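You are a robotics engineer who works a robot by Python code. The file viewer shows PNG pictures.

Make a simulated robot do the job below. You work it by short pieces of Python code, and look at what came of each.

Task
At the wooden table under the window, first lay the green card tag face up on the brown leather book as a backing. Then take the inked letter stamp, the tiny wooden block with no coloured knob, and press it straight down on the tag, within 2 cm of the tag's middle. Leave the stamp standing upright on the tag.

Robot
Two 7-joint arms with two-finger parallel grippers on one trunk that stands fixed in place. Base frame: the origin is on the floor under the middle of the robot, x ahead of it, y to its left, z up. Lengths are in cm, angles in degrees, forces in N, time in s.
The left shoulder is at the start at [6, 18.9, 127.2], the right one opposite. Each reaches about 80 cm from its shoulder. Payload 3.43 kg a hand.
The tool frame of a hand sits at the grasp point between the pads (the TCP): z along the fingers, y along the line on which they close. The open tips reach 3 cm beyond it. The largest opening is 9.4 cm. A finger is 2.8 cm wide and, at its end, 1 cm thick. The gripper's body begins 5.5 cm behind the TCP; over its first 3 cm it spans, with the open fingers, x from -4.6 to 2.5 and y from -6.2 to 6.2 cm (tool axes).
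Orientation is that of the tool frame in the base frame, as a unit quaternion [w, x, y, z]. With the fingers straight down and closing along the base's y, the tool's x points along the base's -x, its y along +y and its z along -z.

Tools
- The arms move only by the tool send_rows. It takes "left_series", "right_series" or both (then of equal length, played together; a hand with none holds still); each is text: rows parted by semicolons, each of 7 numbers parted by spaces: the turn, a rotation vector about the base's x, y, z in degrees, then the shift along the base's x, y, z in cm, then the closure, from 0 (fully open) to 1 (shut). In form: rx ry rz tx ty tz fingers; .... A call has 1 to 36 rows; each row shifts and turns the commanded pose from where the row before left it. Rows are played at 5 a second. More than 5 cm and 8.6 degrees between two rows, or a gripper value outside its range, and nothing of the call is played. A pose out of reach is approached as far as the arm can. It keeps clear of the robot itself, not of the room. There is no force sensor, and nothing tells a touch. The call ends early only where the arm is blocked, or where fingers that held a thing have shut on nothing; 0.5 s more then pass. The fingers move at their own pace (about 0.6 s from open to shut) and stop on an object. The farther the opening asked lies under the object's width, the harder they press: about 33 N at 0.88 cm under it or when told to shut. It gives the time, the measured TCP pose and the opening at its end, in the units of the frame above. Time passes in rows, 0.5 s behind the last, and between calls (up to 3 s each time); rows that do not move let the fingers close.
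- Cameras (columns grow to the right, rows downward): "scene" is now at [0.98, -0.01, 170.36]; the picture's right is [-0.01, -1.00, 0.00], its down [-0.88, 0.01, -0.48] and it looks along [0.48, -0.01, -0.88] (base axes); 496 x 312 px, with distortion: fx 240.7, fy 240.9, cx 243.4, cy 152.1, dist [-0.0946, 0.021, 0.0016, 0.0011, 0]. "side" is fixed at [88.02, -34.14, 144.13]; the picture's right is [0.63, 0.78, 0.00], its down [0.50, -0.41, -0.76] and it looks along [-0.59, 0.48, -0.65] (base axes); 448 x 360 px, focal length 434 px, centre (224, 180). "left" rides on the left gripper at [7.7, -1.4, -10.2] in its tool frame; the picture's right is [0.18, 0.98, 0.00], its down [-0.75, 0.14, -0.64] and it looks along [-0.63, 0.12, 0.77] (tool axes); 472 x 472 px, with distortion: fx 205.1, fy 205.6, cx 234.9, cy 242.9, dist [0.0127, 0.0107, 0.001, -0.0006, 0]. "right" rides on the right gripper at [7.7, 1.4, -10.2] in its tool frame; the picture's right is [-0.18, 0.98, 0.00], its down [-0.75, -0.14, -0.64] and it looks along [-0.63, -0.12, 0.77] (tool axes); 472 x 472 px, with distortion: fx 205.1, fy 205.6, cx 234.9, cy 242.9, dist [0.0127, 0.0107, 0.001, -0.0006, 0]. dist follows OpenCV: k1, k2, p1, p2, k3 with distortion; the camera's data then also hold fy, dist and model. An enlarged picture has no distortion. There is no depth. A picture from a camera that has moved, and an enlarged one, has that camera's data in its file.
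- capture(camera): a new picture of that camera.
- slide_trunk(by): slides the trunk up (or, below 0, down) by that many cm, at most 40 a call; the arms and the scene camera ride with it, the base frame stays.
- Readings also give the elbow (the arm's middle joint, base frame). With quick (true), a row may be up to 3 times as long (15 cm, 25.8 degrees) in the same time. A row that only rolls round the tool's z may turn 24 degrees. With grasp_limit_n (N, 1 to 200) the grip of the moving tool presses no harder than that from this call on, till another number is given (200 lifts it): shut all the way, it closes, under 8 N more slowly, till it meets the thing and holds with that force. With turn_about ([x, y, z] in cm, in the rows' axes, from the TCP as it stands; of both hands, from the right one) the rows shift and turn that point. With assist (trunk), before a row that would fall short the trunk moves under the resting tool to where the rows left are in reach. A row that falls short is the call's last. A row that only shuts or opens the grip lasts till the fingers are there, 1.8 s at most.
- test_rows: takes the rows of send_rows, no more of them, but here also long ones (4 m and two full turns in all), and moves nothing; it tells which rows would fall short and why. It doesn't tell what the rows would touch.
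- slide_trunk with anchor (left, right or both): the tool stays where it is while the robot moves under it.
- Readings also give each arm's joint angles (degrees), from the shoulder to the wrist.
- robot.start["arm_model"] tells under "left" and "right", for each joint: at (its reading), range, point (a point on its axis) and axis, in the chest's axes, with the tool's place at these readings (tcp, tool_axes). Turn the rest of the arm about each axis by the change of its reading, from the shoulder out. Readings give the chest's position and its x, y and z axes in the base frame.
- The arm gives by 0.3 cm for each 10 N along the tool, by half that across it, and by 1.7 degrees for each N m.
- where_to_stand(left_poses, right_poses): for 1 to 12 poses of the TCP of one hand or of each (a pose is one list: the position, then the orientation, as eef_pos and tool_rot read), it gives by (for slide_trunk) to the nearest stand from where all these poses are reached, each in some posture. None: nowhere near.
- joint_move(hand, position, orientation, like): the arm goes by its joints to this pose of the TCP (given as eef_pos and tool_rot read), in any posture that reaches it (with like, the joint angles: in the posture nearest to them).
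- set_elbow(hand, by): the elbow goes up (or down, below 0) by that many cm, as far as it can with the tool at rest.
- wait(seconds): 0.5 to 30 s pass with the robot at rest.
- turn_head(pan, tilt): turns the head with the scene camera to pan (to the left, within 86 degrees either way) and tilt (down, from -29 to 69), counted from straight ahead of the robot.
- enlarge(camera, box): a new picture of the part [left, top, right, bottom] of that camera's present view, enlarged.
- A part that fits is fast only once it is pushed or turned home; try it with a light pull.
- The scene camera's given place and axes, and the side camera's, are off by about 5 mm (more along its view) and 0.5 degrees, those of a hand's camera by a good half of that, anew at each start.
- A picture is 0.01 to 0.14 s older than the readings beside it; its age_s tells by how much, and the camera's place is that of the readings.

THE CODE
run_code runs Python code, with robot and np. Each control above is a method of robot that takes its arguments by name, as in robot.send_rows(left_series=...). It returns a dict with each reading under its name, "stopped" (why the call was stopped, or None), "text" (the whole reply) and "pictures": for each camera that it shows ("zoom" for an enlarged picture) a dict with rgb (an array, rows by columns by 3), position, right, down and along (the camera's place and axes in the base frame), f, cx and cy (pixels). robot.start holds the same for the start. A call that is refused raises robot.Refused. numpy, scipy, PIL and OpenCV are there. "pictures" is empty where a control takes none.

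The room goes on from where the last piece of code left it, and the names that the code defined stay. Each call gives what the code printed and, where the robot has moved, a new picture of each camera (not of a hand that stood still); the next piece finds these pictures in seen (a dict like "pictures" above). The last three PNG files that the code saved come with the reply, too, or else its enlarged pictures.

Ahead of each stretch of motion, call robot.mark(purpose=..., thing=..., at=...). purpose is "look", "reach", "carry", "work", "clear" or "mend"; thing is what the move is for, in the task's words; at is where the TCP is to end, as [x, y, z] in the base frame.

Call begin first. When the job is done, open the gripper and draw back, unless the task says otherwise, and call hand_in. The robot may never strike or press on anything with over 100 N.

Request:
begin()

```text
The code runs in /workdir/runs/start0.
t: 0.0
left_eef_pos: [45.14, 29.52, 113.72]
left_tool_rot: [-0.001, 0.0, 1.0, 0.0]
left_finger_gap: 9.39
left_joint angles: [15.2, 30.4, 3.6, 103.8, 0.0, 42.1, -15.3]
left_elbow: [25.18, 24.43, 151.86]
right_eef_pos: [37.79, -16.55, 109.5]
right_tool_rot: [0.0, 0.0, 1.0, 0.0]
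right_finger_gap: 9.4
right_joint angles: [-4.0, 7.3, 36.5, 106.9, 0.0, 29.3, 4.0]
right_elbow: [21.55, -17.88, 152.07]
trunk travel left (down, up): [-84.4, 14.6]
chest position: [0.08, 0.05, 127.16]
chest axes: [[1.0, 0.0, -0.0016], [0.0, 1.0, -0.0004], [0.0016, 0.0004, 1.0]]
head pan, tilt: [-0.7, 61.0]
at 0 s; pictures: scene, right, left, side
```

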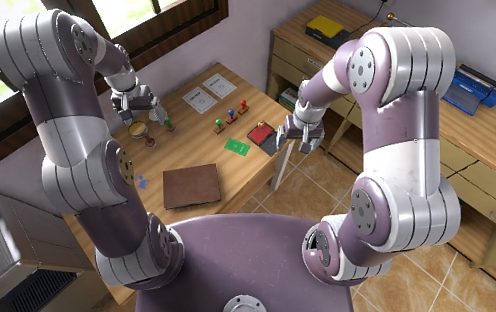

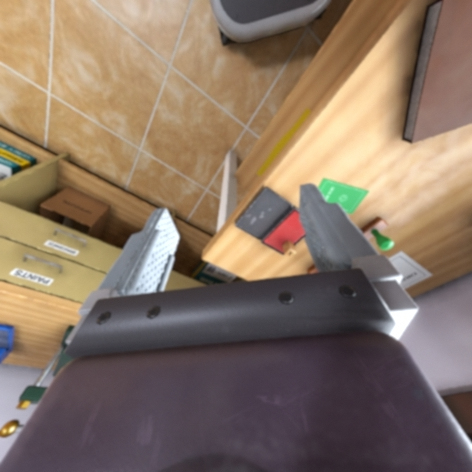

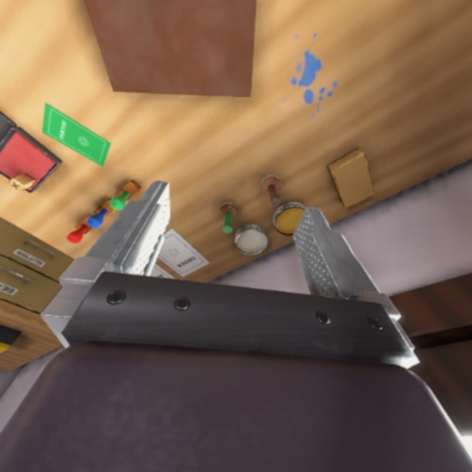

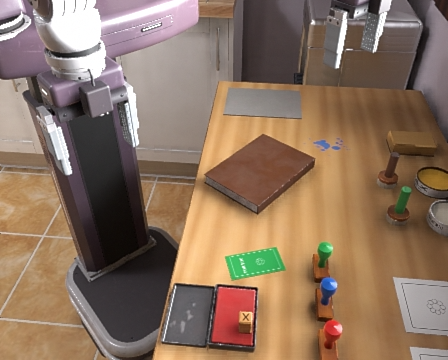

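```python
import numpy as np, cv2
from PIL import Image
S=robot.start
print(S.keys())
for k,p in S['pictures'].items():
    print(k,{a:(b if a!='rgb' else b.shape) for a,b in p.items()})
print(S['arm_model'])
Z={}
def zoom(cam,box,name):
    r=robot.enlarge(camera=cam,box=box)
    p=r['pictures']['zoom']; Z[name]=p
    Image.fromarray(p['rgb']).save(name+'.png')
    print(name,{a:(b if a!='rgb' else b.shape) for a,b in p.items()})
    return p
zoom('side',[150,235,300,360],'side_a')
zoom('scene',[215,110,295,170],'scene_a')
zoom('left',[0,80,130,210],'left_a')
```

```text
dict_keys(['stopped', 'text', 't', 'left_eef_pos', 'left_tool_rot', 'left_finger_gap', 'left_joint angles', 'left_elbow', 'right_eef_pos', 'right_tool_rot', 'right_finger_gap', 'right_joint angles', 'right_elbow', 'trunk travel left (down, up)', 'chest position', 'chest axes', 'head pan, tilt', 'pictures', 'arm_model'])
scene {'position': array([ 9.8000e-01, -1.0000e-02,  1.7036e+02]), 'right': array([-1.150e-02, -9.999e-01,  4.000e-04]), 'down': array([-0.8752,  0.0099, -0.4836]), 'along': array([ 0.4836, -0.0059, -0.8753]), 'f': 240.7, 'cx': 243.4, 'cy': 152.1, 'fy': 240.9, 'dist': array([-0.0946,  0.021 ,  0.0016,  0.0011,  0.    ]), 'model': 'radial', 'age_s': 0.034, 'rgb': (312, 496, 3)}
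right {'position': array([ 30.3 , -15.22, 119.79]), 'right': array([ 0.1861,  0.9825, -0.0026]), 'down': array([ 0.7546, -0.1412,  0.6408]), 'along': array([ 0.6293, -0.1212, -0.7677]), 'f': 205.1, 'cx': 234.9, 'cy': 242.9, 'fy': 205.6, 'dist': array([ 0.0127,  0.0107,  0.001 , -0.0006,  0.    ]), 'model': 'radial', 'age_s': 0.037, 'rgb': (472, 472, 3)}
left {'position': array([ 37.49,  28.08, 123.89]), 'right': array([-0.1837,  0.983 , -0.0017]), 'down': array([0.7537, 0.1419, 0.6417]), 'along': array([ 0.6309,  0.1166, -0.767 ]), 'f': 205.1, 'cx': 234.9, 'cy': 242.9, 'fy': 205.6, 'dist': array([ 0.0127,  0.0107,  0.001 , -0.0006,  0.    ]), 'model': 'radial', 'age_s': 0.052, 'rgb': (472, 472, 3)}
side {'position': array([ 88.02, -34.14, 144.13]), 'right': array([0.6297, 0.7768, 0.    ]), 'down': array([ 0.501 , -0.4061, -0.7642]), 'along': array([-0.5937,  0.4812, -0.645 ]), 'f': 434.1, 'cx': 224.0, 'cy': 180.0, 'age_s': 0.076, 'rgb': (360, 448, 3)}
{'left': {'at': [15.25, 30.41, 3.63, 103.84, 0.01, 42.1, -15.26], 'range': [[-129.0, 129.0], [-18.0, 155.0], [-26.0, 95.0], [2.0, 147.0], [-164.0, 164.0], [-115.0, 55.0], [-172.0, 172.0]], 'point': [[5.82, 18.84, -9.94], [5.8, 18.84, 0.06], [13.53, 20.94, 13.76], [24.86, 24.03, 24.99], [32.95, 26.24, 20.91], [44.88, 29.49, 7.29], [44.89, 29.49, 0.29]], 'axis': [[-0.0016, -0.0004, 1.0], [-0.263, 0.9648, -0.0001], [-0.263, 0.9648, -0.0001], [-0.263, 0.9648, -0.0001], [-0.6482, -0.1767, 0.7407], [-0.2631, 0.9648, -0.0001], [-0.002, -0.0004, 1.0]], 'slides': [False, False, False, False, False, False, False], 'tcp': [44.92, 29.5, -13.21], 'tool_axes': [[-1.0, 0.0, -0.002], [0.0, 1.0, 0.0004], [0.002, 0.0004, -1.0]]}, 'right': {'at': [-4.02, 7.29, 36.49, 106.94, -0.01, 29.26, 4.03], 'range': [[-129.0, 129.0], [-18.0, 155.0], [-26.0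, 95.0], [2.0, 147.0], [-164.0, 164.0], [-115.0, 55.0], [-172.0, 172.0]], 'point': [[5.82, -18.93, -9.96], [5.8, -18.93, 0.04], [7.79, -18.8, 15.79], [21.23, -17.85, 24.88], [28.48, -17.34, 19.04], [37.48, -16.71, 3.01], [37.49, -16.7, -3.99]], 'axis': [[0.0016, 0.0004, -1.0], [-0.0701, 0.9975, 0.0003], [-0.0701, 0.9975, 0.0003], [-0.0701, 0.9975, 0.0003], [0.4893, 0.0346, -0.8715], [-0.0703, 0.9975, 0.0002], [0.002, 0.0003, -1.0]], 'slides': [False, False, False, False, False, False, False], 'tcp': [37.52, -16.7, -17.49], 'tool_axes': [[-1.0, 0.0, -0.002], [0.0, 1.0, 0.0003], [0.002, 0.0003, -1.0]]}}
side_a {'position': array([ 88.02, -34.14, 144.13]), 'right': array([0.6297, 0.7768, 0.    ]), 'down': array([ 0.501 , -0.4061, -0.7642]), 'along': array([-0.5937,  0.4812, -0.645 ]), 'f': 1250.3, 'cx': 221.1, 'cy': -158.4, 'age_s': 0.076, 'rgb': (360, 448, 3)}
scene_a {'position': array([ 9.8000e-01, -1.0000e-02,  1.7036e+02]), 'right': array([-1.150e-02, -9.999e-01,  4.000e-04]), 'down': array([-0.8752,  0.0099, -0.4836]), 'along': array([ 0.4836, -0.0059, -0.8753]), 'f': 1243.4, 'cx': 187.4, 'cy': 218.8, 'age_s': 0.034, 'rgb': (312, 496, 3)}
left_a {'position': array([ 37.49,  28.08, 123.89]), 'right': array([-0.1837,  0.983 , -0.0017]), 'down': array([0.7537, 0.1419, 0.6417]), 'along': array([ 0.6309,  0.1166, -0.767 ]), 'f': 757.5, 'cx': 845.4, 'cy': 590.1, 'age_s': 0.052, 'rgb': (472, 472, 3)}
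at 0 s; pictures: side_a.png, scene_a.png, left_a.png
```

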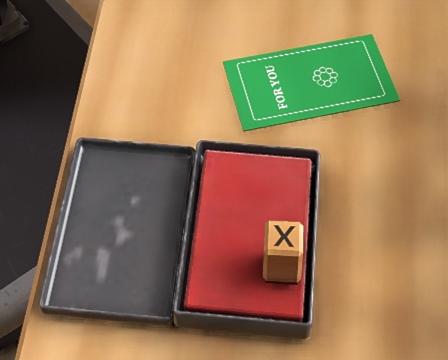

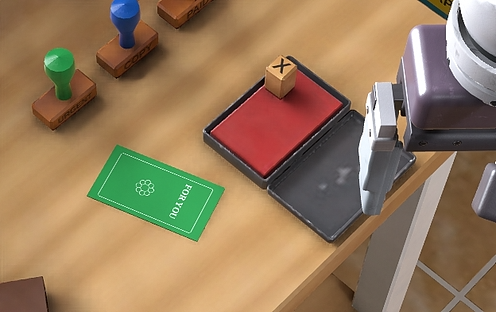

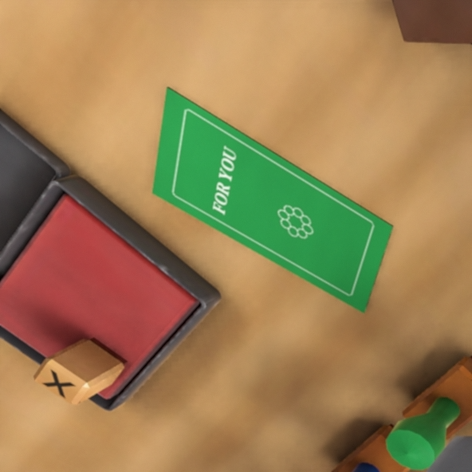

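```python
zoom('side',[218,233,293,293],'side_tag')
zoom('right',[295,160,375,240],'right_tag')
zoom('scene',[210,128,270,166],'scene_tag')
```

```text
side_tag {'position': array([ 88.02, -34.14, 144.13]), 'right': array([0.6297, 0.7768, 0.    ]), 'down': array([ 0.501 , -0.4061, -0.7642]), 'along': array([-0.5937,  0.4812, -0.645 ]), 'f': 2593.3, 'cx': 35.8, 'cy': -315.8, 'age_s': 0.076, 'rgb': (360, 448, 3)}
right_tag {'position': array([ 30.3 , -15.22, 119.79]), 'right': array([ 0.1861,  0.9825, -0.0026]), 'down': array([ 0.7546, -0.1412,  0.6408]), 'along': array([ 0.6293, -0.1212, -0.7677]), 'f': 1215.2, 'cx': -353.9, 'cy': 489.0, 'age_s': 0.037, 'rgb': (472, 472, 3)}
scene_tag {'position': array([ 9.8000e-01, -1.0000e-02,  1.7036e+02]), 'right': array([-1.150e-02, -9.999e-01,  4.000e-04]), 'down': array([-0.8752,  0.0099, -0.4836]), 'along': array([ 0.4836, -0.0059, -0.8753]), 'f': 1969.7, 'cx': 276.0, 'cy': 197.7, 'age_s': 0.034, 'rgb': (312, 496, 3)}
at 0 s; pictures: side_tag.png, right_tag.png, scene_tag.png
```

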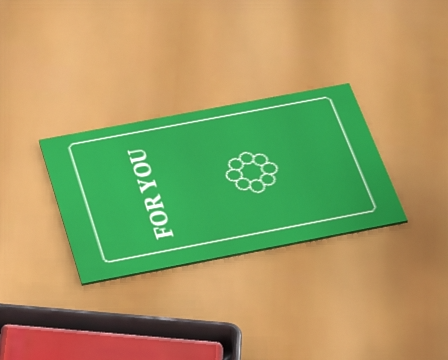

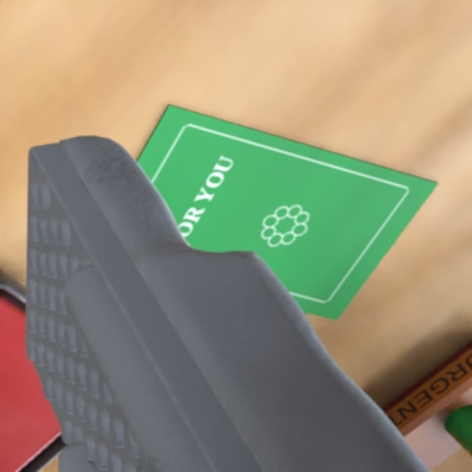

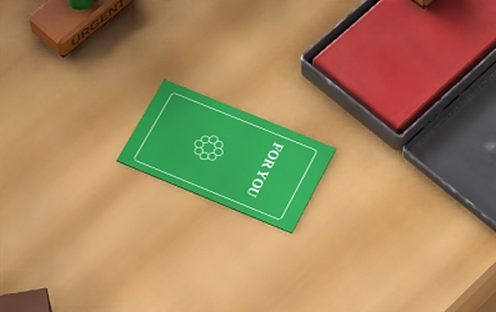

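```python
zoom('side',[195,120,325,224],'side_book')
zoom('scene',[145,155,240,215],'scene_book')
zoom('left',[70,0,270,200],'left_book')
```

```text
side_book {'position': array([ 88.02, -34.14, 144.13]), 'right': array([0.6297, 0.7768, 0.    ]), 'down': array([ 0.501 , -0.4061, -0.7642]), 'along': array([-0.5937,  0.4812, -0.645 ]), 'f': 1496.1, 'cx': 99.9, 'cy': 207.6, 'age_s': 0.076, 'rgb': (360, 448, 3)}
scene_book {'position': array([ 9.8000e-01, -1.0000e-02,  1.7036e+02]), 'right': array([-1.150e-02, -9.999e-01,  4.000e-04]), 'down': array([-0.8752,  0.0099, -0.4836]), 'along': array([ 0.4836, -0.0059, -0.8753]), 'f': 1223.0, 'cx': 512.3, 'cy': -14.5, 'age_s': 0.034, 'rgb': (312, 496, 3)}
left_book {'position': array([ 37.49,  28.08, 123.89]), 'right': array([-0.1837,  0.983 , -0.0017]), 'down': array([0.7537, 0.1419, 0.6417]), 'along': array([ 0.6309,  0.1166, -0.767 ]), 'f': 489.8, 'cx': 388.0, 'cy': 564.1, 'age_s': 0.052, 'rgb': (472, 472, 3)}
at 0 s; pictures: side_book.png, scene_book.png, left_book.png
```

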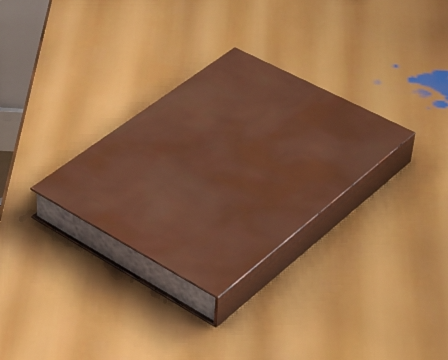

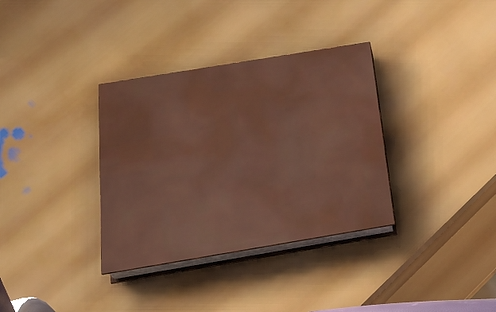

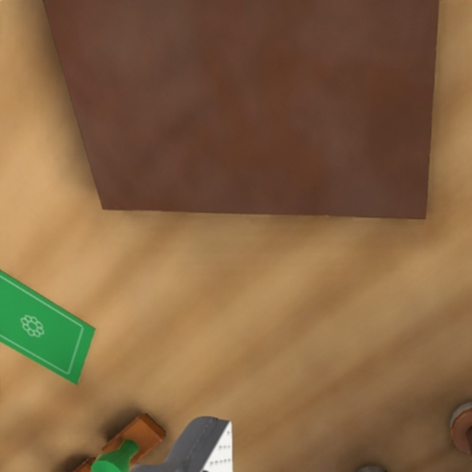

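```python
zoom('side',[208,290,283,350],'side_st')
zoom('right',[245,200,325,280],'right_st')
zoom('left',[0,130,79,209],'left_st')
```

```text
side_st {'position': array([ 88.02, -34.14, 144.13]), 'right': array([0.6297, 0.7768, 0.    ]), 'down': array([ 0.501 , -0.4061, -0.7642]), 'along': array([-0.5937,  0.4812, -0.645 ]), 'f': 2593.3, 'cx': 95.6, 'cy': -656.3, 'age_s': 0.076, 'rgb': (360, 448, 3)}
right_st {'position': array([ 30.3 , -15.22, 119.79]), 'right': array([ 0.1861,  0.9825, -0.0026]), 'down': array([ 0.7546, -0.1412,  0.6408]), 'along': array([ 0.6293, -0.1212, -0.7677]), 'f': 1212.8, 'cx': -59.6, 'cy': 253.1, 'age_s': 0.037, 'rgb': (472, 472, 3)}
left_st {'position': array([ 37.49,  28.08, 123.89]), 'right': array([-0.1837,  0.983 , -0.0017]), 'down': array([0.7537, 0.1419, 0.6417]), 'along': array([ 0.6309,  0.1166, -0.767 ]), 'f': 1243.9, 'cx': 1388.3, 'cy': 671.9, 'age_s': 0.052, 'rgb': (472, 472, 3)}
at 0 s; pictures: side_st.png, right_st.png, left_st.png
```

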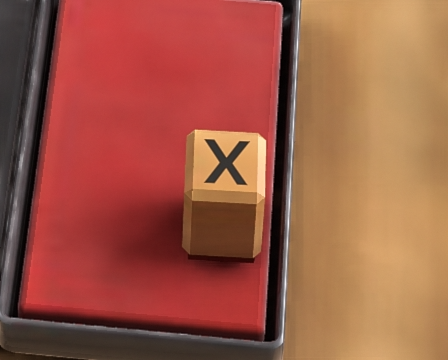

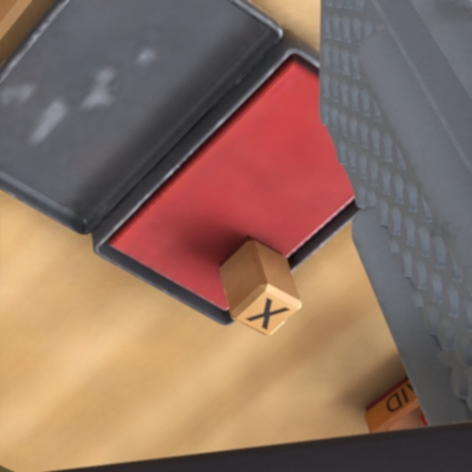

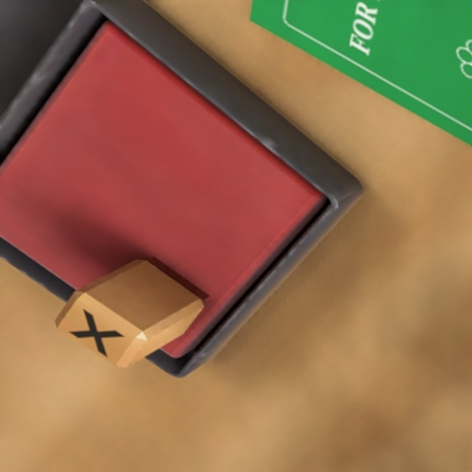

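```python
def ray(p,u,v):
    if 'dist' in p and p['dist'] is not None:
        K=np.array([[p['f'],0,p['cx']],[0,p.get('fy',p['f']),p['cy']],[0,0,1.]])
        x,y=cv2.undistortPoints(np.array([[[u,v]]],float),K,np.array(p['dist'])).ravel()
    else:
        x,y=(u-p['cx'])/p['f'],(v-p['cy'])/p['f']
    d=x*np.array(p['right'])+y*np.array(p['down'])+np.array(p['along'])
    return np.array(p['position'],float),d/np.linalg.norm(d)
def proj(p,X):
    d=np.array(X,float)-p['position']; c=np.array([d@p['right'],d@p['down'],d@p['along']])
    if 'dist' in p and p['dist'] is not None:
        K=np.array([[p['f'],0,p['cx']],[0,p.get('fy',p['f']),p['cy']],[0,0,1.]])
        return cv2.projectPoints(c[None],np.zeros(3),np.zeros(3),K,np.array(p['dist']))[0].ravel()
    return np.array([p['cx']+p['f']*c[0]/c[2],p['cy']+p['f']*c[1]/c[2]])
def tri(obs):
    A=np.zeros((3,3));b=np.zeros(3);R=[]
    for n,u,v in obs:
        o,d=ray(Z[n] if isinstance(n,str) else n,u,v);M=np.eye(3)-np.outer(d,d);A+=M;b+=M@o;R.append((o,M))
    X=np.linalg.solve(A,b)
    return X,[round(float(np.linalg.norm(M@(X-o))),2) for o,M in R]
def onz(n,u,v,z):
    o,d=ray(Z[n] if isinstance(n,str) else n,u,v);return o+d*(z-o[2])/d[2]
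np.set_printoptions(precision=2,suppress=True)
O={
'tA':[('side_tag',39.5,140),('right_tag',168,104),('scene_tag',292,232),('left_a',168,87)],
'tB':[('side_tag',349,83.5),('right_tag',438,182),('scene_tag',117,161),('left_a',393,226)],
'tC':[('side_tag',407,221),('right_tag',337,321),('scene_tag',165,79),('left_a',364,312)],
'tD':[('side_tag',82,283),('scene_tag',336,148),('left_a',153,192)],
'flower':[('side_tag',251.5,172.5),('right_tag',286,226),('scene_tag',208.5,148),('left_a',295,221.5)],
'X':[('side_st',226,162),('right_st',267.5,314),('left_st',96,333),('scene_a',282,66)],
'b1':[('side_book',217,297),('scene_book',370,42),('left_book',103,209)],
'b2':[('side_book',415,132),('scene_book',98.5,83.5),('left_book',426,219)],
'b3':[('side_book',235,47.5),('scene_book',101,274)],
'b4':[('side_book',31,189),('scene_book',394.5,223)],
}
P={}
for k,o in O.items():
    P[k],e=tri(o);print(k,P[k],e)
for a,b in [('tA','tB'),('tB','tC'),('tC','tD'),('tD','tA'),('b1','b2'),('b2','b3'),('b3','b4'),('b4','b1')]:
    d=P[b]-P[a];print(a,b,np.linalg.norm(d),np.degrees(np.arctan2(d[1],d[0])))
for k in ['tA','tB','tC','flower','X']:
    print(k,tri([o for o in O[k] if o[0][:4] in('left','righ')]))
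```

```text
tA [47.96 -1.67 82.34] [0.12, 0.5, 0.41, 0.23]
tB [52.31  7.31 82.28] [0.09, 0.55, 0.45, 0.19]
tC [57.24  4.89 82.34] [0.07, 0.56, 0.45, 0.21]
tD [52.68 -3.92 82.29] [0.17, 0.21, 0.25]
flower [52.98  2.54 82.38] [0.07, 0.54, 0.48, 0.23]
X [61.82 -8.87 86.92] [0.13, 0.47, 0.16, 0.5]
b1 [43.57 10.47 84.61] [0.11, 0.17, 0.18]
b2 [40.22 31.18 84.56] [0.04, 0.1, 0.11]
b3 [25.4  28.91 84.4 ] [0.02, 0.02]
b4 [28.9   8.19 84.4 ] [0.01, 0.01]
tA tB 9.978266925662066 64.14660567721057
tB tC 5.491846380821437 -26.106424347818095
tC tD 9.925110077345517 -117.32350376599048
tD tA 5.237223383504047 154.49826333271184
b1 b2 20.986427642734732 99.18638262377002
b2 b3 14.986504909141926 -171.28352845715287
b3 b4 21.01522361283683 -80.41811406976305
b4 b1 14.841924766704269 8.821329888527302
tA (array([48.06, -1.9 , 82.39]), [0.31, 0.31])
tB (array([52.47,  7.1 , 82.3 ]), [0.33, 0.33])
tC (array([57.39,  4.69, 82.37]), [0.35, 0.35])
flower (array([53.1 ,  2.32, 82.48]), [0.33, 0.33])
X (array([61.93, -9.12, 87.01]), [0.22, 0.22])
at 0 s; pictures: none, as the robot has not moved
```

```python
from scipy.spatial.transform import Rotation as Rot
def q2R(q): return Rot.from_quat([q[1],q[2],q[3],q[0]])
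def R2q(R): x,y,z,w=R.as_quat(); return [w,x,y,z]
Rdown=q2R([0,0,1,0])
def Ryaw(a): return Rot.from_euler('z',a,degrees=True)*Rdown
O2={
'padc1':[('side_a',320,151),('scene_a',203,131),('left_a',219,295)],
'padc2':[('side_a',198,142),('scene_a',266,183),('left_a',62,177)],
'red1':[('side_a',310,160),('scene_a',211,133),('left_a',199,302)],
'red2':[('side_a',206,151),('scene_a',265,176),('left_a',67,194)],
'red3':[('side_a',186,303),('scene_a',342,103),('right_st',108,245)],
'gknob':[('scene_a',58,58),('left_a',415,447)],
}
for k,o in O2.items():
    P[k],e=tri(o);print(k,P[k],e)
tc=np.mean([P[k] for k in ['tA','tB','tC','tD']],0);print('tc',tc)
u=np.array([np.cos(np.radians(63.5)),np.sin(np.radians(63.5)),0]);v=np.cross([0,0,1],u)
for k in O2: print(k,(P[k]-tc)@u,(P[k]-tc)@v)
for uv in [(194,129),(259,132),(257,192),(191,189)]: print(onz('side_st',*uv,86.9))
bc=np.mean([P[k] for k in ['b1','b2','b3','b4']],0);print('bc',bc)
L=[[*tc[:2],85.2]+R2q(Ryaw(63.5)),[*bc[:2],87.5]+R2q(Ryaw(63.5)),[*bc[:2],87.5]+R2q(Ryaw(99))]
Rr=[[61.8,-8.9,87.5]+R2q(Ryaw(48)),[61.8,-8.9,96]+R2q(Ryaw(48)),[*bc[:2],88]+R2q(Ryaw(48))]
print(robot.where_to_stand(left_poses=L)['text'])
print(robot.where_to_stand(right_poses=Rr)['text'])
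zoom('left',[90,165,200,275],'lf1');zoom('left',[275,190,385,300],'lf2');zoom('side',[20,70,160,185],'rfs')
```

```text
padc1 [57.28 -1.96 83.28] [0.13, 0.12, 0.22]
padc2 [52.35 -7.12 83.46] [0.14, 0.14, 0.19]
red1 [57.42 -2.8  83.37] [0.1, 0.26, 0.24]
red2 [53.09 -7.13 83.45] [0.18, 0.23, 0.26]
red3 [ 60.23 -14.07  83.72] [0.1, 0.49, 0.54]
gknob [60.77  9.68 89.07] [0.01, 0.01]
tc [52.55  1.65 82.31]
padc1 -1.1230349795916588 -5.849691601948121
padc2 -7.936115587129874 -3.739632517012861
red1 -1.806057483502411 -6.347003292176009
red2 -7.617054067974159 -4.405085399037295
red3 -10.64404900604104 -13.889691337148076
gknob 10.852745496114803 -3.779280366416121
[60.72 -8.82 86.9 ]
[61.81 -7.61 86.9 ]
[63.04 -8.77 86.9 ]
[61.95 -9.98 86.9 ]
bc [34.52 19.69 84.49]
by: -20.0
by: None
lf1 {'position': array([ 37.49,  28.08, 123.89]), 'right': array([-0.18,  0.98, -0.  ]), 'down': array([0.75, 0.14, 0.64]), 'along': array([ 0.63,  0.12, -0.77]), 'f': 884.0, 'cx': 620.0, 'cy': 334.3, 'age_s': 0.052, 'rgb': (472, 472, 3)}
lf2 {'position': array([ 37.49,  28.08, 123.89]), 'right': array([-0.18,  0.98, -0.  ]), 'down': array([0.75, 0.14, 0.64]), 'along': array([ 0.63,  0.12, -0.77]), 'f': 883.3, 'cx': -170.6, 'cy': 227.1, 'age_s': 0.052, 'rgb': (472, 472, 3)}
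rfs {'position': array([ 88.02, -34.14, 144.13]), 'right': array([0.63, 0.78, 0.  ]), 'down': array([ 0.5 , -0.41, -0.76]), 'along': array([-0.59,  0.48, -0.65]), 'f': 1359.1, 'cx': 643.5, 'cy': 344.3, 'age_s': 0.076, 'rgb': (360, 448, 3)}
at 0 s; pictures: scene, side, lf1.png, lf2.png, rfs.png
```

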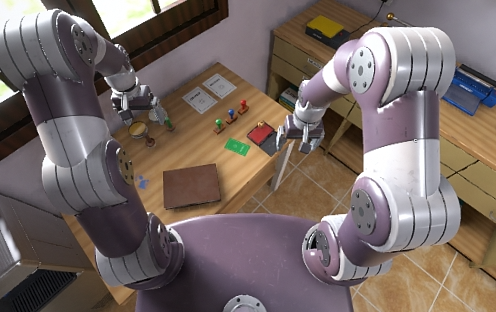

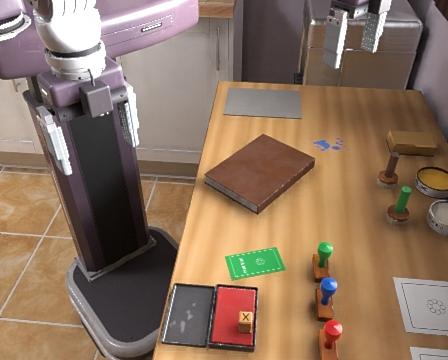

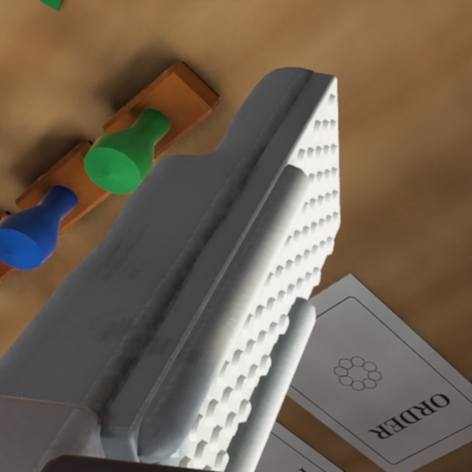

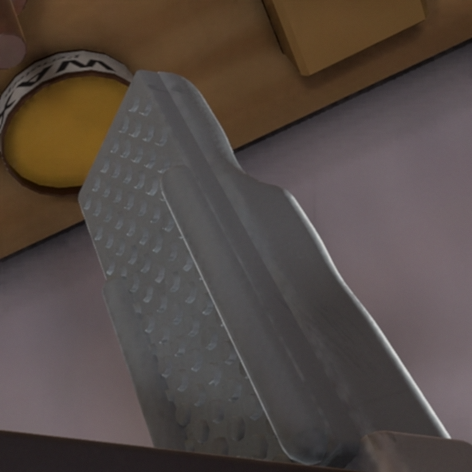

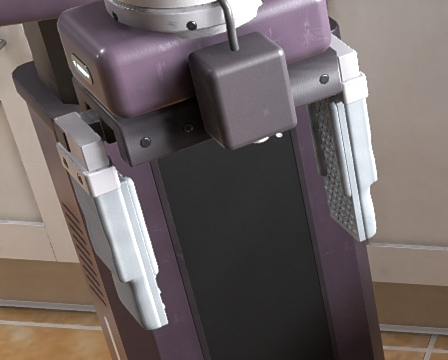

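```python
for nm,pos,yaw in [('tag',[*tc[:2],85.2],63.5),('tag_up',[*tc[:2],95],63.5),('book',[*bc[:2],87.5],63.5),('book_up',[*bc[:2],95],63.5),('stamp',[61.8,-8.9,87.5],48),('stamp',[61.8,-8.9,87.5],-42),('stamp_up',[61.8,-8.9,93],48),('stamp_up2',[61.8,-8.9,97],48)]:
    p=[list(map(float,pos))+R2q(Ryaw(yaw))]
    print(nm,yaw,'L',robot.where_to_stand(left_poses=p)['text'],'R',robot.where_to_stand(right_poses=p)['text'])
from scipy.optimize import least_squares
def fk(hand,q):
    m=S['arm_model'][hand];T=np.eye(4);pts=[]
    for i in range(7):
        a=np.array(m['axis'][i]);a/=np.linalg.norm(a);p=np.array(m['point'][i])
        pts.append(T[:3,:3]@p+T[:3,3])
        R=Rot.from_rotvec(a*np.radians(q[i]-m['at'][i])).as_matrix()
        Ti=np.eye(4);Ti[:3,:3]=R;Ti[:3,3]=p-R@p;T=T@Ti
    return T[:3,:3]@np.array(m['tcp'])+T[:3,3],T[:3,:3]@np.array(m['tool_axes']).T,np.array(pts)
def ik(hand,pos,R,chestz=127.16,q0=None):
    m=S['arm_model'][hand];rg=np.array(m['range']);q0=np.array(m['at']) if q0 is None else np.array(q0)
    def f(q):
        p,Rm,_=fk(hand,q)
        return np.r_[p+[0.08,0.05,chestz]-pos,20*(Rot.from_matrix(Rm)*R.inv()).as_rotvec(),1e-4*(q-q0)]
    r=least_squares(f,q0,bounds=(rg[:,0],rg[:,1]))
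    return r.x,np.linalg.norm(r.fun[:6])
for dz in [0,-5,-10,-15,-20]:
    for h,nm,pos,yaw in [('left','tag',[*tc[:2],85.2],63.5),('right','tag',[*tc[:2],85.2],63.5),('left','book',[*bc[:2],87.5],63.5),('right','book',[*bc[:2],87.5],63.5),('right','stamp',[61.8,-8.9,87.5],48),('right','stampup',[61.8,-8.9,94],48)]:
        q,e=ik(h,np.array(pos),Ryaw(yaw),127.16+dz);print(dz,h,nm,q.round(0),round(e,2))
```

```text
tag 63.5 L by: -20.0 R by: -20.0
tag_up 63.5 L by: -10.0 R by: -10.0
book 63.5 L by: 0.0 R by: -20.0
book_up 63.5 L by: 0.0 R by: -10.0
stamp 48 L by: None R by: None
stamp -42 L by: None R by: None
stamp_up 48 L by: None R by: None
stamp_up2 48 L by: None R by: None
0 left tag [-20.  85.   1.  60.   0.  34.  84.] 0.0
0 right tag [-24.  82.  12.  46.   0.  39. -40.] 0.0
0 left book [  2.  54.  29. 106.  -0.  -8.  62.] 0.0
0 right book [-53.  70.  21.  57.   0.  32. -10.] 0.0
0 right stamp [-10. 103. -12.  33.  -0.  55. -38.] 0.7
0 right stampup [-10.  91. -12.  46.  -0.  55. -38.] 0.27
-5 left tag [-20.  76.   2.  68.   0.  34.  84.] 0.0
-5 right tag [-24.  72.  16.  53.   0.  40. -40.] 0.0
-5 left book [  2.  45.  27. 113.  -0.  -4.  62.] 0.0
-5 right book [-53.  61.  23.  63.   0.  34. -10.] 0.0
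-5 right stamp [-10.  93. -12.  43.  -0.  55. -38.] 0.3
-5 right stampup [-10.  82. -12.  54.  -0.  55. -38.] 0.44
-10 left tag [-20.  68.   3.  73.   0.  37.  84.] 0.0
-10 right tag [-24.  63.  18.  58.   0.  42. -40.] 0.0
-10 left book [  2.  38.  20. 122.  39.   0.  23.] 0.0
-10 right book [-53.  53.  23.  67.   0.  37. -10.] 0.0
-10 right stamp [-10.  85. -12.  52.  -0.  55. -38.] 0.35
-10 right stampup [-10.  74. -12.  61.  -0.  55. -38.] 0.93
-15 left tag [-20.  61.   2.  77.   0.  40.  84.] 0.0
-15 right tag [-24.  56.  18.  61.   0.  45. -40.] 0.0
-15 left book [  2.  28.  20. 124.   0.   8.  62.] 0.0
-15 right book [-53.  46.  23.  70.   0.  42. -10.] 0.0
-15 right stamp [-10.  76. -12.  59.  -0.  55. -38.] 0.75
-15 right stampup [-10.  67. -12.  66.  -0.  55. -38.] 1.71
-20 left tag [-20.  55.   1.  79.   0.  45.  84.] 0.0
-20 right tag [-24.  50.  18.  63.   0.  50. -40.] 0.0
-20 left book [  2.  20.  16. 127.   0.  17.  62.] 0.0
-20 right book [-53.  40.  21.  71.   0.  47. -10.] 0.0
-20 right stamp [-10.  69. -12.  65.  -0.  55. -38.] 1.45
-20 right stampup [-10.  60. -12.  71.  -0.  55. -38.] 2.72
at 0 s; pictures: scene, side
```

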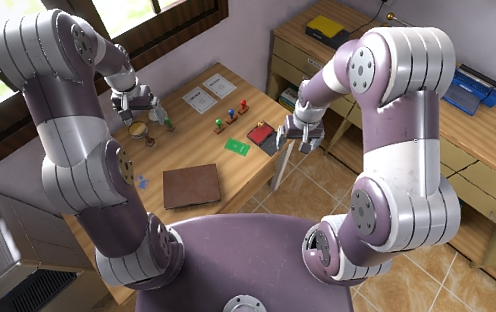

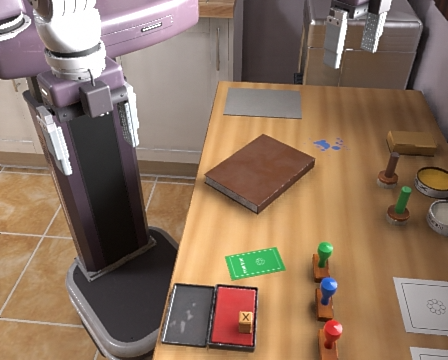

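```python
def row(rv,t,c): return ' '.join('%.4f'%x for x in list(rv)+list(t)+[c])
def longrows(p0,R0,wps):
    out=[];p=np.array(p0,float);R=R0
    for pos,Rn,c in wps:
        out.append(row((Rn*R.inv()).as_rotvec(degrees=True),np.array(pos)-p,c));p=np.array(pos,float);R=Rn
    return '; '.join(out)
def Rlean(yaw,lean): return Rot.from_euler('z',yaw,degrees=True)*Rot.from_euler('y',-lean,degrees=True)*Rdown
print(Rlean(48,15).as_matrix())
print(robot.test_rows(left_series=longrows(S['left_eef_pos'],q2R(S['left_tool_rot']),[([*tc[:2],95],Ryaw(63.5),0),([*tc[:2],85],Ryaw(63.5),0),([*tc[:2],92],Ryaw(63.5),0),([*bc[:2],92],Ryaw(63.5),0),([*bc[:2],87.4],Ryaw(63.5),0)]))['text'])
print(robot.test_rows(right_series=longrows(S['right_eef_pos'],q2R(S['right_tool_rot']),[([61.5,-9.3,95],Rlean(48,15),0),([61.5,-9.3,87.5],Rlean(48,15),0),([61.5,-9.3,94],Rlean(48,15),0),([*bc[:2],94],Rlean(48,15),0),([*bc[:2],87.4],Rlean(48,15),0)]))['text'])
for lean in [10,15,20,25]:
    print(lean,robot.where_to_stand(right_poses=[[61.5,-9.3,87.5]+R2q(Rlean(48,lean)),[61.5,-9.3,94]+R2q(Rlean(48,lean)),[*bc[:2],88]+R2q(Rlean(48,lean))])['text'])
```

```text
[[-0.65 -0.74  0.17]
 [-0.72  0.67  0.19]
 [-0.26  0.   -0.97]]
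every row is in reach
every row is in reach
10 by: -10.0
15 by: -10.0
20 by: -10.0
25 by: -20.0
at 0 s; pictures: scene, side
```

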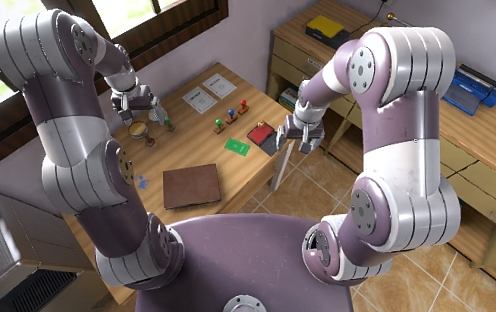

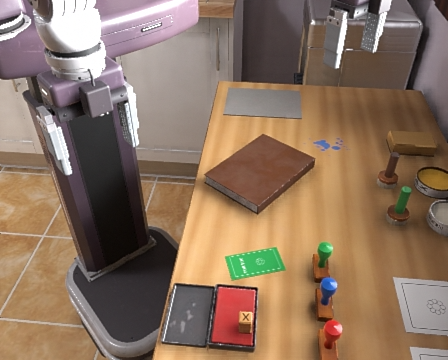

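```python
from scipy.spatial.transform import Slerp
cmd={h:dict(p=np.array(S[h+'_eef_pos'],float),R=q2R(S[h+'_tool_rot']),c=0.0) for h in('left','right')}
def ease(t): return 0.5-0.5*np.cos(np.pi*t)
def bez(ctrl,s):
    c=[np.array(x,float) for x in ctrl]
    while len(c)>1: c=[(1-s)*a+s*b for a,b in zip(c[:-1],c[1:])]
    return c[0]
def path(h,ctrl,R=None,c=None,n=10,start=None):
    st=start or cmd[h];R=st['R'] if R is None else R;c=st['c'] if c is None else c
    ss=np.linspace(0,1,400);pts=np.array([bez([st['p']]+list(ctrl),s) for s in ss])
    L=np.r_[0,np.cumsum(np.linalg.norm(np.diff(pts,axis=0),axis=1))]+1e-9*ss
    rv=(R*st['R'].inv()).as_rotvec();out=[]
    for i in range(1,n+1):
        e=ease(i/n);p=np.array([np.interp(e*L[-1],L,pts[:,k]) for k in range(3)])
        out.append((p,Rot.from_rotvec(rv*e)*st['R'],st['c']+(c-st['c'])*e))
    return out
last=None
def go(left=None,right=None,**kw):
    global last
    a={}
    for h,w in(('left',left),('right',right)):
        if w: a[h+'_series']=longrows(cmd[h]['p'],cmd[h]['R'],w)
    r=robot.send_rows(**a,**kw)
    for h,w in(('left',left),('right',right)):
        if w: cmd[h]=dict(p=np.array(w[-1][0],float),R=w[-1][1],c=w[-1][2]);print('cmd',h,cmd[h]['p'],np.round(R2q(cmd[h]['R']),4).tolist(),cmd[h]['c'])
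    print(r['text']);last=r
    return r
tgt=[52.55,1.65,92.0]
robot.mark(purpose='reach',thing='green card tag',at=[52.55,1.65,85.2])
r1=go(left=path('left',[[52.0,3.5,103],tgt],Ryaw(63.5),0.255,n=14))
```

```text
cmd left [52.55  1.65 92.  ] [0.0, -0.5262, 0.8504, 0.0] 0.255
t: 3.3
left_eef_pos: [52.7, 1.6, 91.8]
left_tool_rot: [-0.001, -0.526, 0.851, 0.0]
left_finger_gap: 7.12
left_joint angles: [-20.4, 71.0, 5.7, 68.3, 0.0, 35.0, 83.9]
left_elbow: [35.22, 7.86, 132.79]
right_eef_pos: [37.8, -16.6, 109.52]
right_tool_rot: [0.0, 0.0, 1.0, 0.0]
right_finger_gap: 9.4
right_joint angles: [-4.1, 7.2, 36.5, 107.0, -0.1, 29.3, 4.2]
right_elbow: [21.32, -18.0, 151.87]
left joints allow a turn about the tool's z of: [250.0, -80.0]
trunk travel left (down, up): [-84.4, 14.6]
chest position: [0.26, -0.08, 127.11]
chest axes: [[1.0, 0.0, -0.002], [0.0, 1.0, 0.0004], [0.002, -0.0004, 1.0]]
head pan, tilt: [-0.7, 61.0]
at 3 s; pictures: scene, left, side
```

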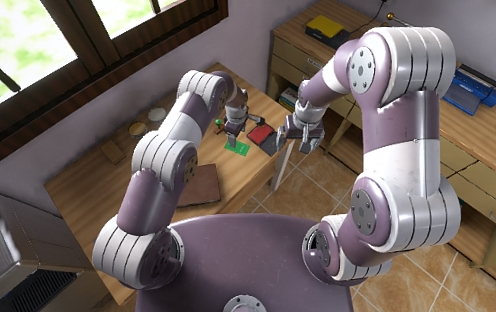

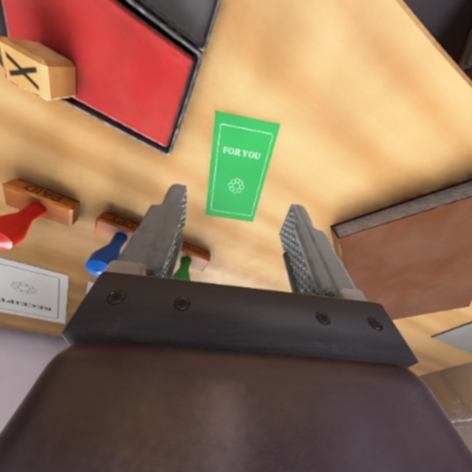

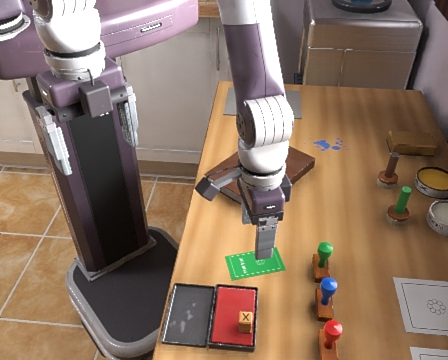

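```python
zoom('left',[165,95,315,245],'l2_tag')
zoom('left',[0,10,100,110],'l2_st')
zoom('side',[218,200,318,290],'s2_tag')
```

```text
l2_tag {'position': array([ 50.45,  -6.03, 101.92]), 'right': array([-0.96,  0.28,  0.  ]), 'down': array([0.21, 0.74, 0.64]), 'along': array([ 0.18,  0.62, -0.77]), 'f': 646.4, 'cx': 219.8, 'cy': 463.4, 'age_s': 0.027, 'rgb': (472, 472, 3)}
l2_st {'position': array([ 50.45,  -6.03, 101.92]), 'right': array([-0.96,  0.28,  0.  ]), 'down': array([0.21, 0.74, 0.64]), 'along': array([ 0.18,  0.62, -0.77]), 'f': 1011.5, 'cx': 1106.5, 'cy': 1097.9, 'age_s': 0.027, 'rgb': (472, 472, 3)}
s2_tag {'position': array([ 88.02, -34.14, 144.13]), 'right': array([0.63, 0.78, 0.  ]), 'down': array([ 0.5 , -0.41, -0.76]), 'along': array([-0.59,  0.48, -0.65]), 'f': 1736.6, 'cx': 48.0, 'cy': -80.0, 'age_s': 0.118, 'rgb': (360, 448, 3)}
at 3 s; pictures: l2_tag.png, l2_st.png, s2_tag.png
```

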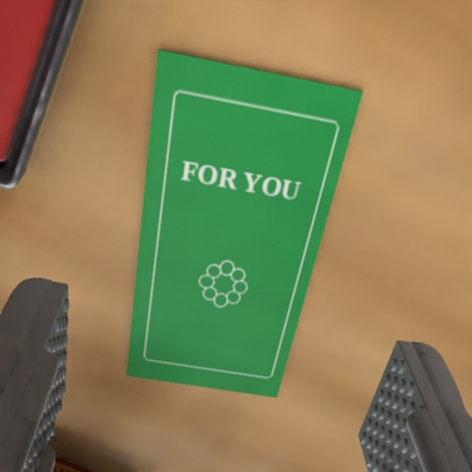

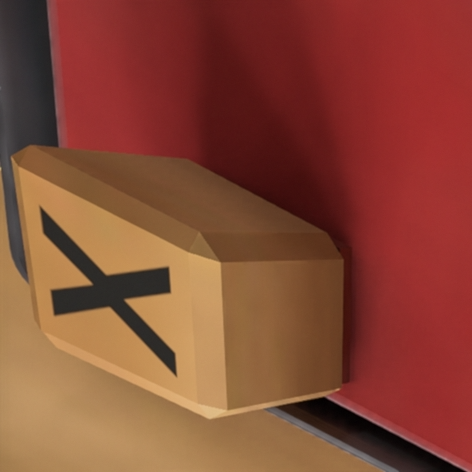

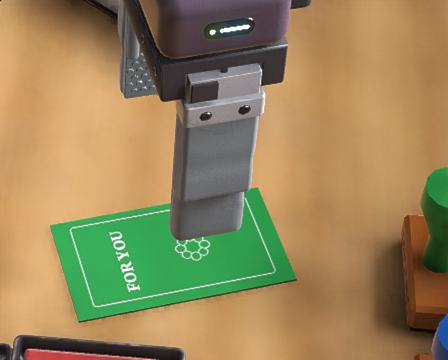

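```python
O['tA'].append(('l2_tag',362,91));O['tB'].append(('l2_tag',277,397));O['tC'].append(('l2_tag',127,375));O['tD'].append(('l2_tag',158,50))
O['flower'].append(('l2_tag',223.5,284));O['X'].append(('l2_st',110,293))
def toolpt(r,h,x): return np.array(r[h+'_eef_pos'])+q2R(r[h+'_tool_rot']).apply(x)
camof=lambda n:{'si':'side','s2':'side','sc':'scene','le':'left','l2':'left','l3':'left','lf':'left','ri':'right','r2':'right'}[n[:2]]
FT=[('lf1',336,76,S,'left',-1),('lf2',137,70,S,'left',1),('l2_tag',68,284,r1,'left',-1),('l2_tag',397,340,r1,'left',1),('right_tag',29,148,S,'right',1)]
cams=['side','scene','left','right']
def adj(p,e):
    M=np.array([p['right'],p['down'],p['along']]).T
    M2=M@Rot.from_rotvec(np.radians(e[3:])).as_matrix()
    q=dict(p);q['position']=p['position']+M@e[:3];q['right'],q['down'],q['along']=M2.T;return q
def BA(O,FT):
    keys=list(O)
    def f(x):
        E=dict(zip(cams,x[:24].reshape(4,6)));res=[];tx,ty=x[24:26];X=dict(zip(keys,x[26:].reshape(-1,3)))
        for c in cams:
            s=np.array([.35,.35,.6,.35,.35,.35])*(0.6 if c in('left','right') else 1);res+=list(E[c]/s)
        for k in keys:
            for n,uu,vv in O[k]:
                p=adj(Z[n],E[camof(n)]);d=np.linalg.norm(X[k]-p['position']);sg=np.hypot(1.0,0.04*p['f']/d)
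                res+=list((proj(p,X[k])-[uu,vv])/sg)
        for n,uu,vv,r,h,sgn in FT:
            p=adj(Z[n],E[camof(n)]);res+=list((proj(p,toolpt(r,h,[tx,sgn*(r[h+'_finger_gap']/2+ty),3.0]))-[uu,vv])/(0.05*p['f']/14))
        res+=[(tx-1.2)/0.2,ty/0.1]
        zs=np.array([X[k][2] for k in['tA','tB','tC','tD','flower']]);res+=list((zs-zs.mean())/0.02)
        zs=np.array([X[k][2] for k in['b1','b2','b3','b4']]);res+=list((zs-zs.mean())/0.03)
        return np.array(res)
    x0=np.r_[np.zeros(24),1.2,0,np.ravel([tri(O[k])[0] for k in keys])]
    r=least_squares(f,x0);sd=np.sqrt(np.diag(np.linalg.inv(r.jac.T@r.jac)))
    print('chi2',2*r.cost,len(r.fun)-len(x0),'tip',r.x[24:26]);E=dict(zip(cams,r.x[:24].reshape(4,6)));print(E)
    X=dict(zip(keys,r.x[26:].reshape(-1,3)))
    for k,s in zip(keys,sd[26:].reshape(-1,3)):print(k,X[k],s)
    return E,X
E,X=BA(O,FT)
tc=np.mean([X[k] for k in ['tA','tB','tC','tD']],0);bc=np.mean([X[k] for k in ['b1','b2','b3','b4']],0);print(tc,bc)
for a,b in [('tA','tB'),('tB','tC'),('tD','tC'),('tA','tD'),('b1','b2'),('b3','b2')]:
    d=X[b]-X[a];print(a,b,np.linalg.norm(d),np.degrees(np.arctan2(d[1],d[0])))
zoom('left',[208,85,287,164],'l2_edge')
```

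```text
chi2 40.71818531330743 67 tip [1.23 0.12]
{'side': array([-0.03, -0.06, -0.01, -0.05, -0.03,  0.12]), 'scene': array([ 0.02, -0.07,  0.01,  0.1 ,  0.13,  0.06]), 'left': array([-0.26, -0.05,  0.14, -0.12,  0.29,  0.14]), 'right': array([ 0.25, -0.31, -0.17,  0.26, -0.04, -0.17])}
tA [47.9  -1.63 82.26] [0.05 0.06 0.16]
tB [52.23  7.33 82.25] [0.05 0.06 0.16]
tC [57.16  4.93 82.26] [0.05 0.06 0.16]
tD [52.8  -4.01 82.26] [0.05 0.07 0.16]
flower [52.92  2.58 82.27] [0.05 0.06 0.16]
X [61.8  -8.81 86.76] [0.05 0.07 0.16]
b1 [43.71 10.37 84.64] [0.07 0.07 0.17]
b2 [40.37 31.02 84.64] [0.09 0.08 0.18]
b3 [25.61 28.63 84.63] [0.13 0.12 0.18]
b4 [29.07  7.97 84.63] [0.11 0.1  0.17]
[52.52  1.66 82.26] [34.69 19.5  84.64]
tA tB 9.952088803721574 64.17433724100704
tB tC 5.480860814716202 -25.93256632789526
tD tC 9.944402058985057 64.00610486597442
tA tD 5.451651695836441 -25.851910573768127
b1 b2 20.91901813595847 99.18136284870019
b3 b2 14.946699130801466 9.224858996742059
l2_edge {'position': array([ 50.45,  -6.03, 101.92]), 'right': array([-0.96,  0.28,  0.  ]), 'down': array([0.21, 0.74, 0.64]), 'along': array([ 0.18,  0.62, -0.77]), 'f': 1227.5, 'cx': 160.4, 'cy': 938.2, 'age_s': 0.027, 'rgb': (472, 472, 3)}
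at 3 s; pictures: l2_edge.png
```

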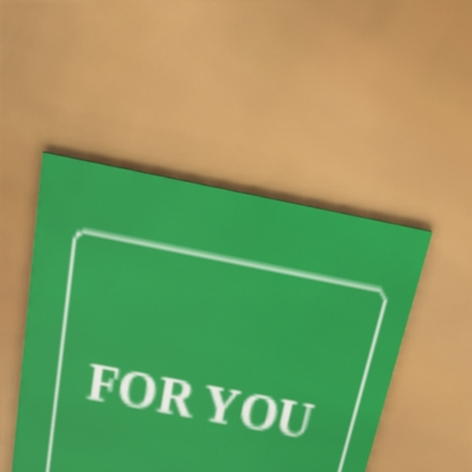

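```python
robot.mark(purpose='reach',thing='green card tag',at=[52.5,1.66,85.1])
r2=go(left=path('left',[[52.40,1.70,85.15]],Ryaw(64.1),0.30,n=8))
zoom('left',[150,130,320,300],'l3_tag')
zoom('side',[218,233,293,293],'s2_tag2')
```

```text
cmd left [52.4   1.7  85.15] [0.0, -0.5307, 0.8476, 0.0] 0.3
t: 5.9
left_eef_pos: [52.34, 1.8, 85.14]
left_tool_rot: [0.001, -0.53, 0.848, 0.002]
left_finger_gap: 6.5
left_joint angles: [-20.4, 81.7, 5.8, 59.7, -0.4, 32.7, 84.7]
left_elbow: [35.79, 7.67, 126.57]
right_eef_pos: [37.81, -16.6, 109.52]
right_tool_rot: [0.0, 0.0, 1.0, 0.0]
right_finger_gap: 9.4
right_joint angles: [-4.1, 7.2, 36.5, 107.0, 0.0, 29.3, 4.2]
right_elbow: [21.32, -18.0, 151.87]
left joints allow a turn about the tool's z of: [250.0, -80.0]
trunk travel left (down, up): [-84.4, 14.6]
chest position: [0.26, -0.09, 127.11]
chest axes: [[1.0, 0.0, -0.002], [0.0, 1.0, 0.0005], [0.002, -0.0005, 1.0]]
head pan, tilt: [-0.7, 61.0]
l3_tag {'position': array([50.32, -5.95, 95.31]), 'right': array([-0.96,  0.27,  0.  ]), 'down': array([0.2 , 0.74, 0.64]), 'along': array([ 0.17,  0.62, -0.76]), 'f': 570.9, 'cx': 235.4, 'cy': 313.0, 'age_s': 0.034, 'rgb': (472, 472, 3)}
s2_tag2 {'position': array([ 88.02, -34.14, 144.13]), 'right': array([0.63, 0.78, 0.  ]), 'down': array([ 0.5 , -0.41, -0.76]), 'along': array([-0.59,  0.48, -0.65]), 'f': 2593.3, 'cx': 35.8, 'cy': -315.8, 'age_s': 0.125, 'rgb': (360, 448, 3)}
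at 6 s; pictures: scene, left, side, l3_tag.png, s2_tag2.png
```

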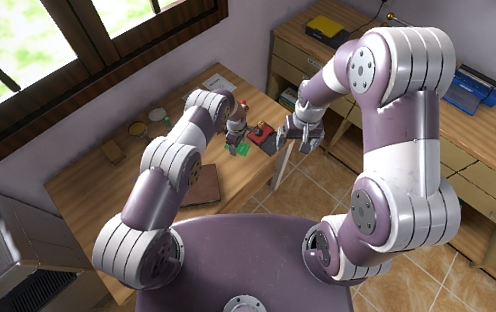

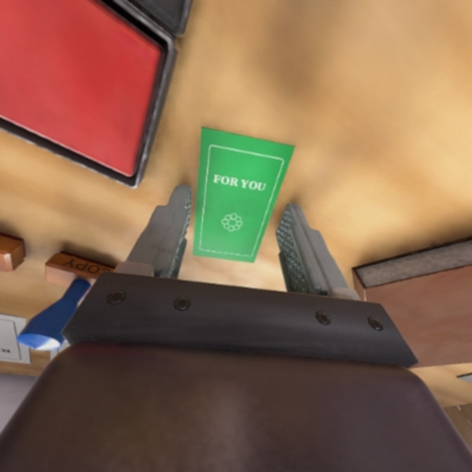

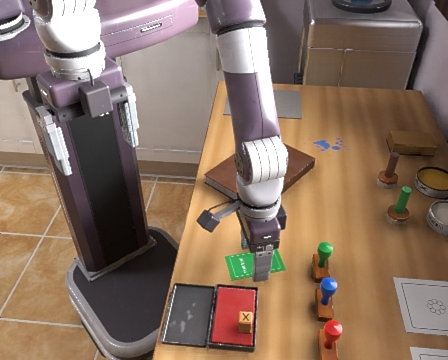

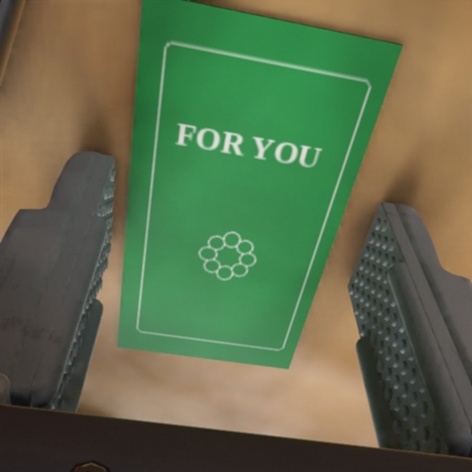

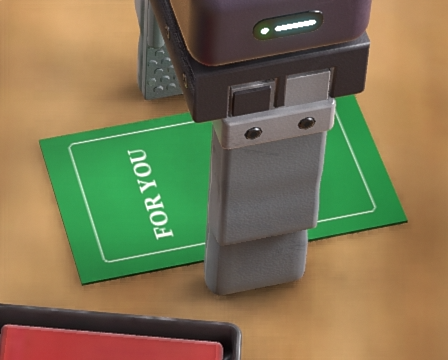

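```python
O['tA'].append(('l3_tag',402,45));O['tB'].append(('l3_tag',288,368));O['tC'].append(('l3_tag',117,346));O['flower'].append(('l3_tag',227.5,256))
FT+=[('l3_tag',115,157,r2,'left',-1),('l3_tag',381,202,r2,'left',1)]
E,X=BA(O,FT)
print(toolpt(r2,'left',[1.2,3.3,3]),toolpt(r2,'left',[1.2,-3.3,3]),toolpt(r2,'left',[-1.2,3.3,3]),toolpt(r2,'left',[-1.2,-3.3,3]))
for r in (S,r1,r2):
    p,Rm,_=fk('left',r['left_joint angles']);print(np.array(r['chest position'])+np.array(r['chest axes']).T@p,r['left_eef_pos'])
zoom('right',[280,150,380,250],'r2_tag')
```

```text
chi2 69.85609446250695 79 tip [1.26 0.14]
{'side': array([-0.04, -0.09, -0.04, -0.05, -0.03,  0.12]), 'scene': array([ 0.03, -0.06, -0.06,  0.12,  0.14,  0.06]), 'left': array([-0.2 , -0.04,  0.09, -0.13,  0.26,  0.06]), 'right': array([ 0.27, -0.34, -0.18,  0.19, -0.08, -0.13])}
tA [47.91 -1.65 82.3 ] [0.05 0.06 0.15]
tB [52.25  7.3  82.3 ] [0.05 0.06 0.15]
tC [57.18  4.91 82.3 ] [0.04 0.06 0.15]
tD [52.79 -4.03 82.3 ] [0.05 0.07 0.15]
flower [52.94  2.55 82.31] [0.04 0.06 0.15]
X [61.8  -8.83 86.8 ] [0.05 0.07 0.16]
b1 [43.7  10.36 84.66] [0.07 0.07 0.16]
b2 [40.35 31.02 84.66] [0.09 0.08 0.17]
b3 [25.61 28.62 84.66] [0.13 0.12 0.17]
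b4 [29.07  7.95 84.66] [0.11 0.1  0.17]
[48.85  2.18 82.14] [54.78 -0.71 82.13] [49.9   4.34 82.15] [55.83  1.45 82.14]
[ 45.03  29.52 113.9 ] [45.14, 29.52, 113.72]
[52.54  1.49 91.91] [52.7, 1.6, 91.8]
[52.3   1.67 85.29] [52.34, 1.8, 85.14]
r2_tag {'position': array([ 30.41, -15.27, 119.74]), 'right': array([0.18, 0.98, 0.  ]), 'down': array([ 0.75, -0.14,  0.64]), 'along': array([ 0.63, -0.12, -0.77]), 'f': 972.5, 'cx': -212.3, 'cy': 438.2, 'age_s': 0.052, 'rgb': (472, 472, 3)}
at 6 s; pictures: r2_tag.png
```

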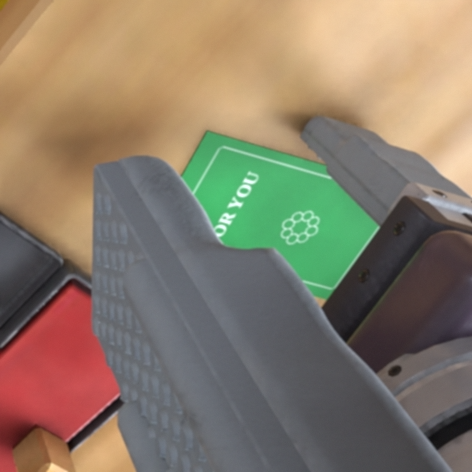

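```python
robot.mark(purpose='reach',thing='green card tag',at=[52.4,1.7,85.05])
p=np.array([52.40,1.70,85.03]);R=cmd['left']['R']
r3=go(left=[(p,R,0.30),(p,R,0.34),(p,R,0.38),(p,R,0.42),(p,R,0.47),(p,R,0.47)],grasp_limit_n=12)
zoom('left',[150,120,320,290],'l3_tag2')
zoom('side',[218,233,293,293],'s2_tag3')
```

```text
cmd left [52.4   1.7  85.03] [0.0, -0.5307, 0.8476, 0.0] 0.47
t: 7.6
left_eef_pos: [52.33, 1.76, 85.16]
left_tool_rot: [0.001, -0.53, 0.848, 0.002]
left_finger_gap: 5.49
left_joint angles: [-20.4, 82.0, 5.7, 59.3, -0.6, 32.9, 84.9]
left_elbow: [35.89, 7.62, 126.61]
right_eef_pos: [37.81, -16.6, 109.51]
right_tool_rot: [0.0, 0.0, 1.0, 0.0]
right_finger_gap: 9.4
right_joint angles: [-4.1, 7.2, 36.5, 107.0, 0.0, 29.4, 4.2]
right_elbow: [21.32, -18.0, 151.87]
left joints allow a turn about the tool's z of: [250.0, -80.0]
trunk travel left (down, up): [-84.4, 14.6]
chest position: [0.27, -0.08, 127.11]
chest axes: [[1.0, 0.0, -0.002], [0.0, 1.0, 0.0005], [0.002, -0.0005, 1.0]]
head pan, tilt: [-0.7, 61.0]
l3_tag2 {'position': array([50.24, -5.8 , 95.19]), 'right': array([-0.96,  0.27,  0.  ]), 'down': array([0.2 , 0.73, 0.65]), 'along': array([ 0.17,  0.62, -0.76]), 'f': 570.9, 'cx': 235.4, 'cy': 340.4, 'age_s': 0.048, 'rgb': (472, 472, 3)}
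s2_tag3 {'position': array([ 88.02, -34.14, 144.13]), 'right': array([0.63, 0.78, 0.  ]), 'down': array([ 0.5 , -0.41, -0.76]), 'along': array([-0.59,  0.48, -0.65]), 'f': 2593.3, 'cx': 35.8, 'cy': -315.8, 'age_s': 0.106, 'rgb': (360, 448, 3)}
at 8 s; pictures: scene, left, side, l3_tag2.png, s2_tag3.png
```

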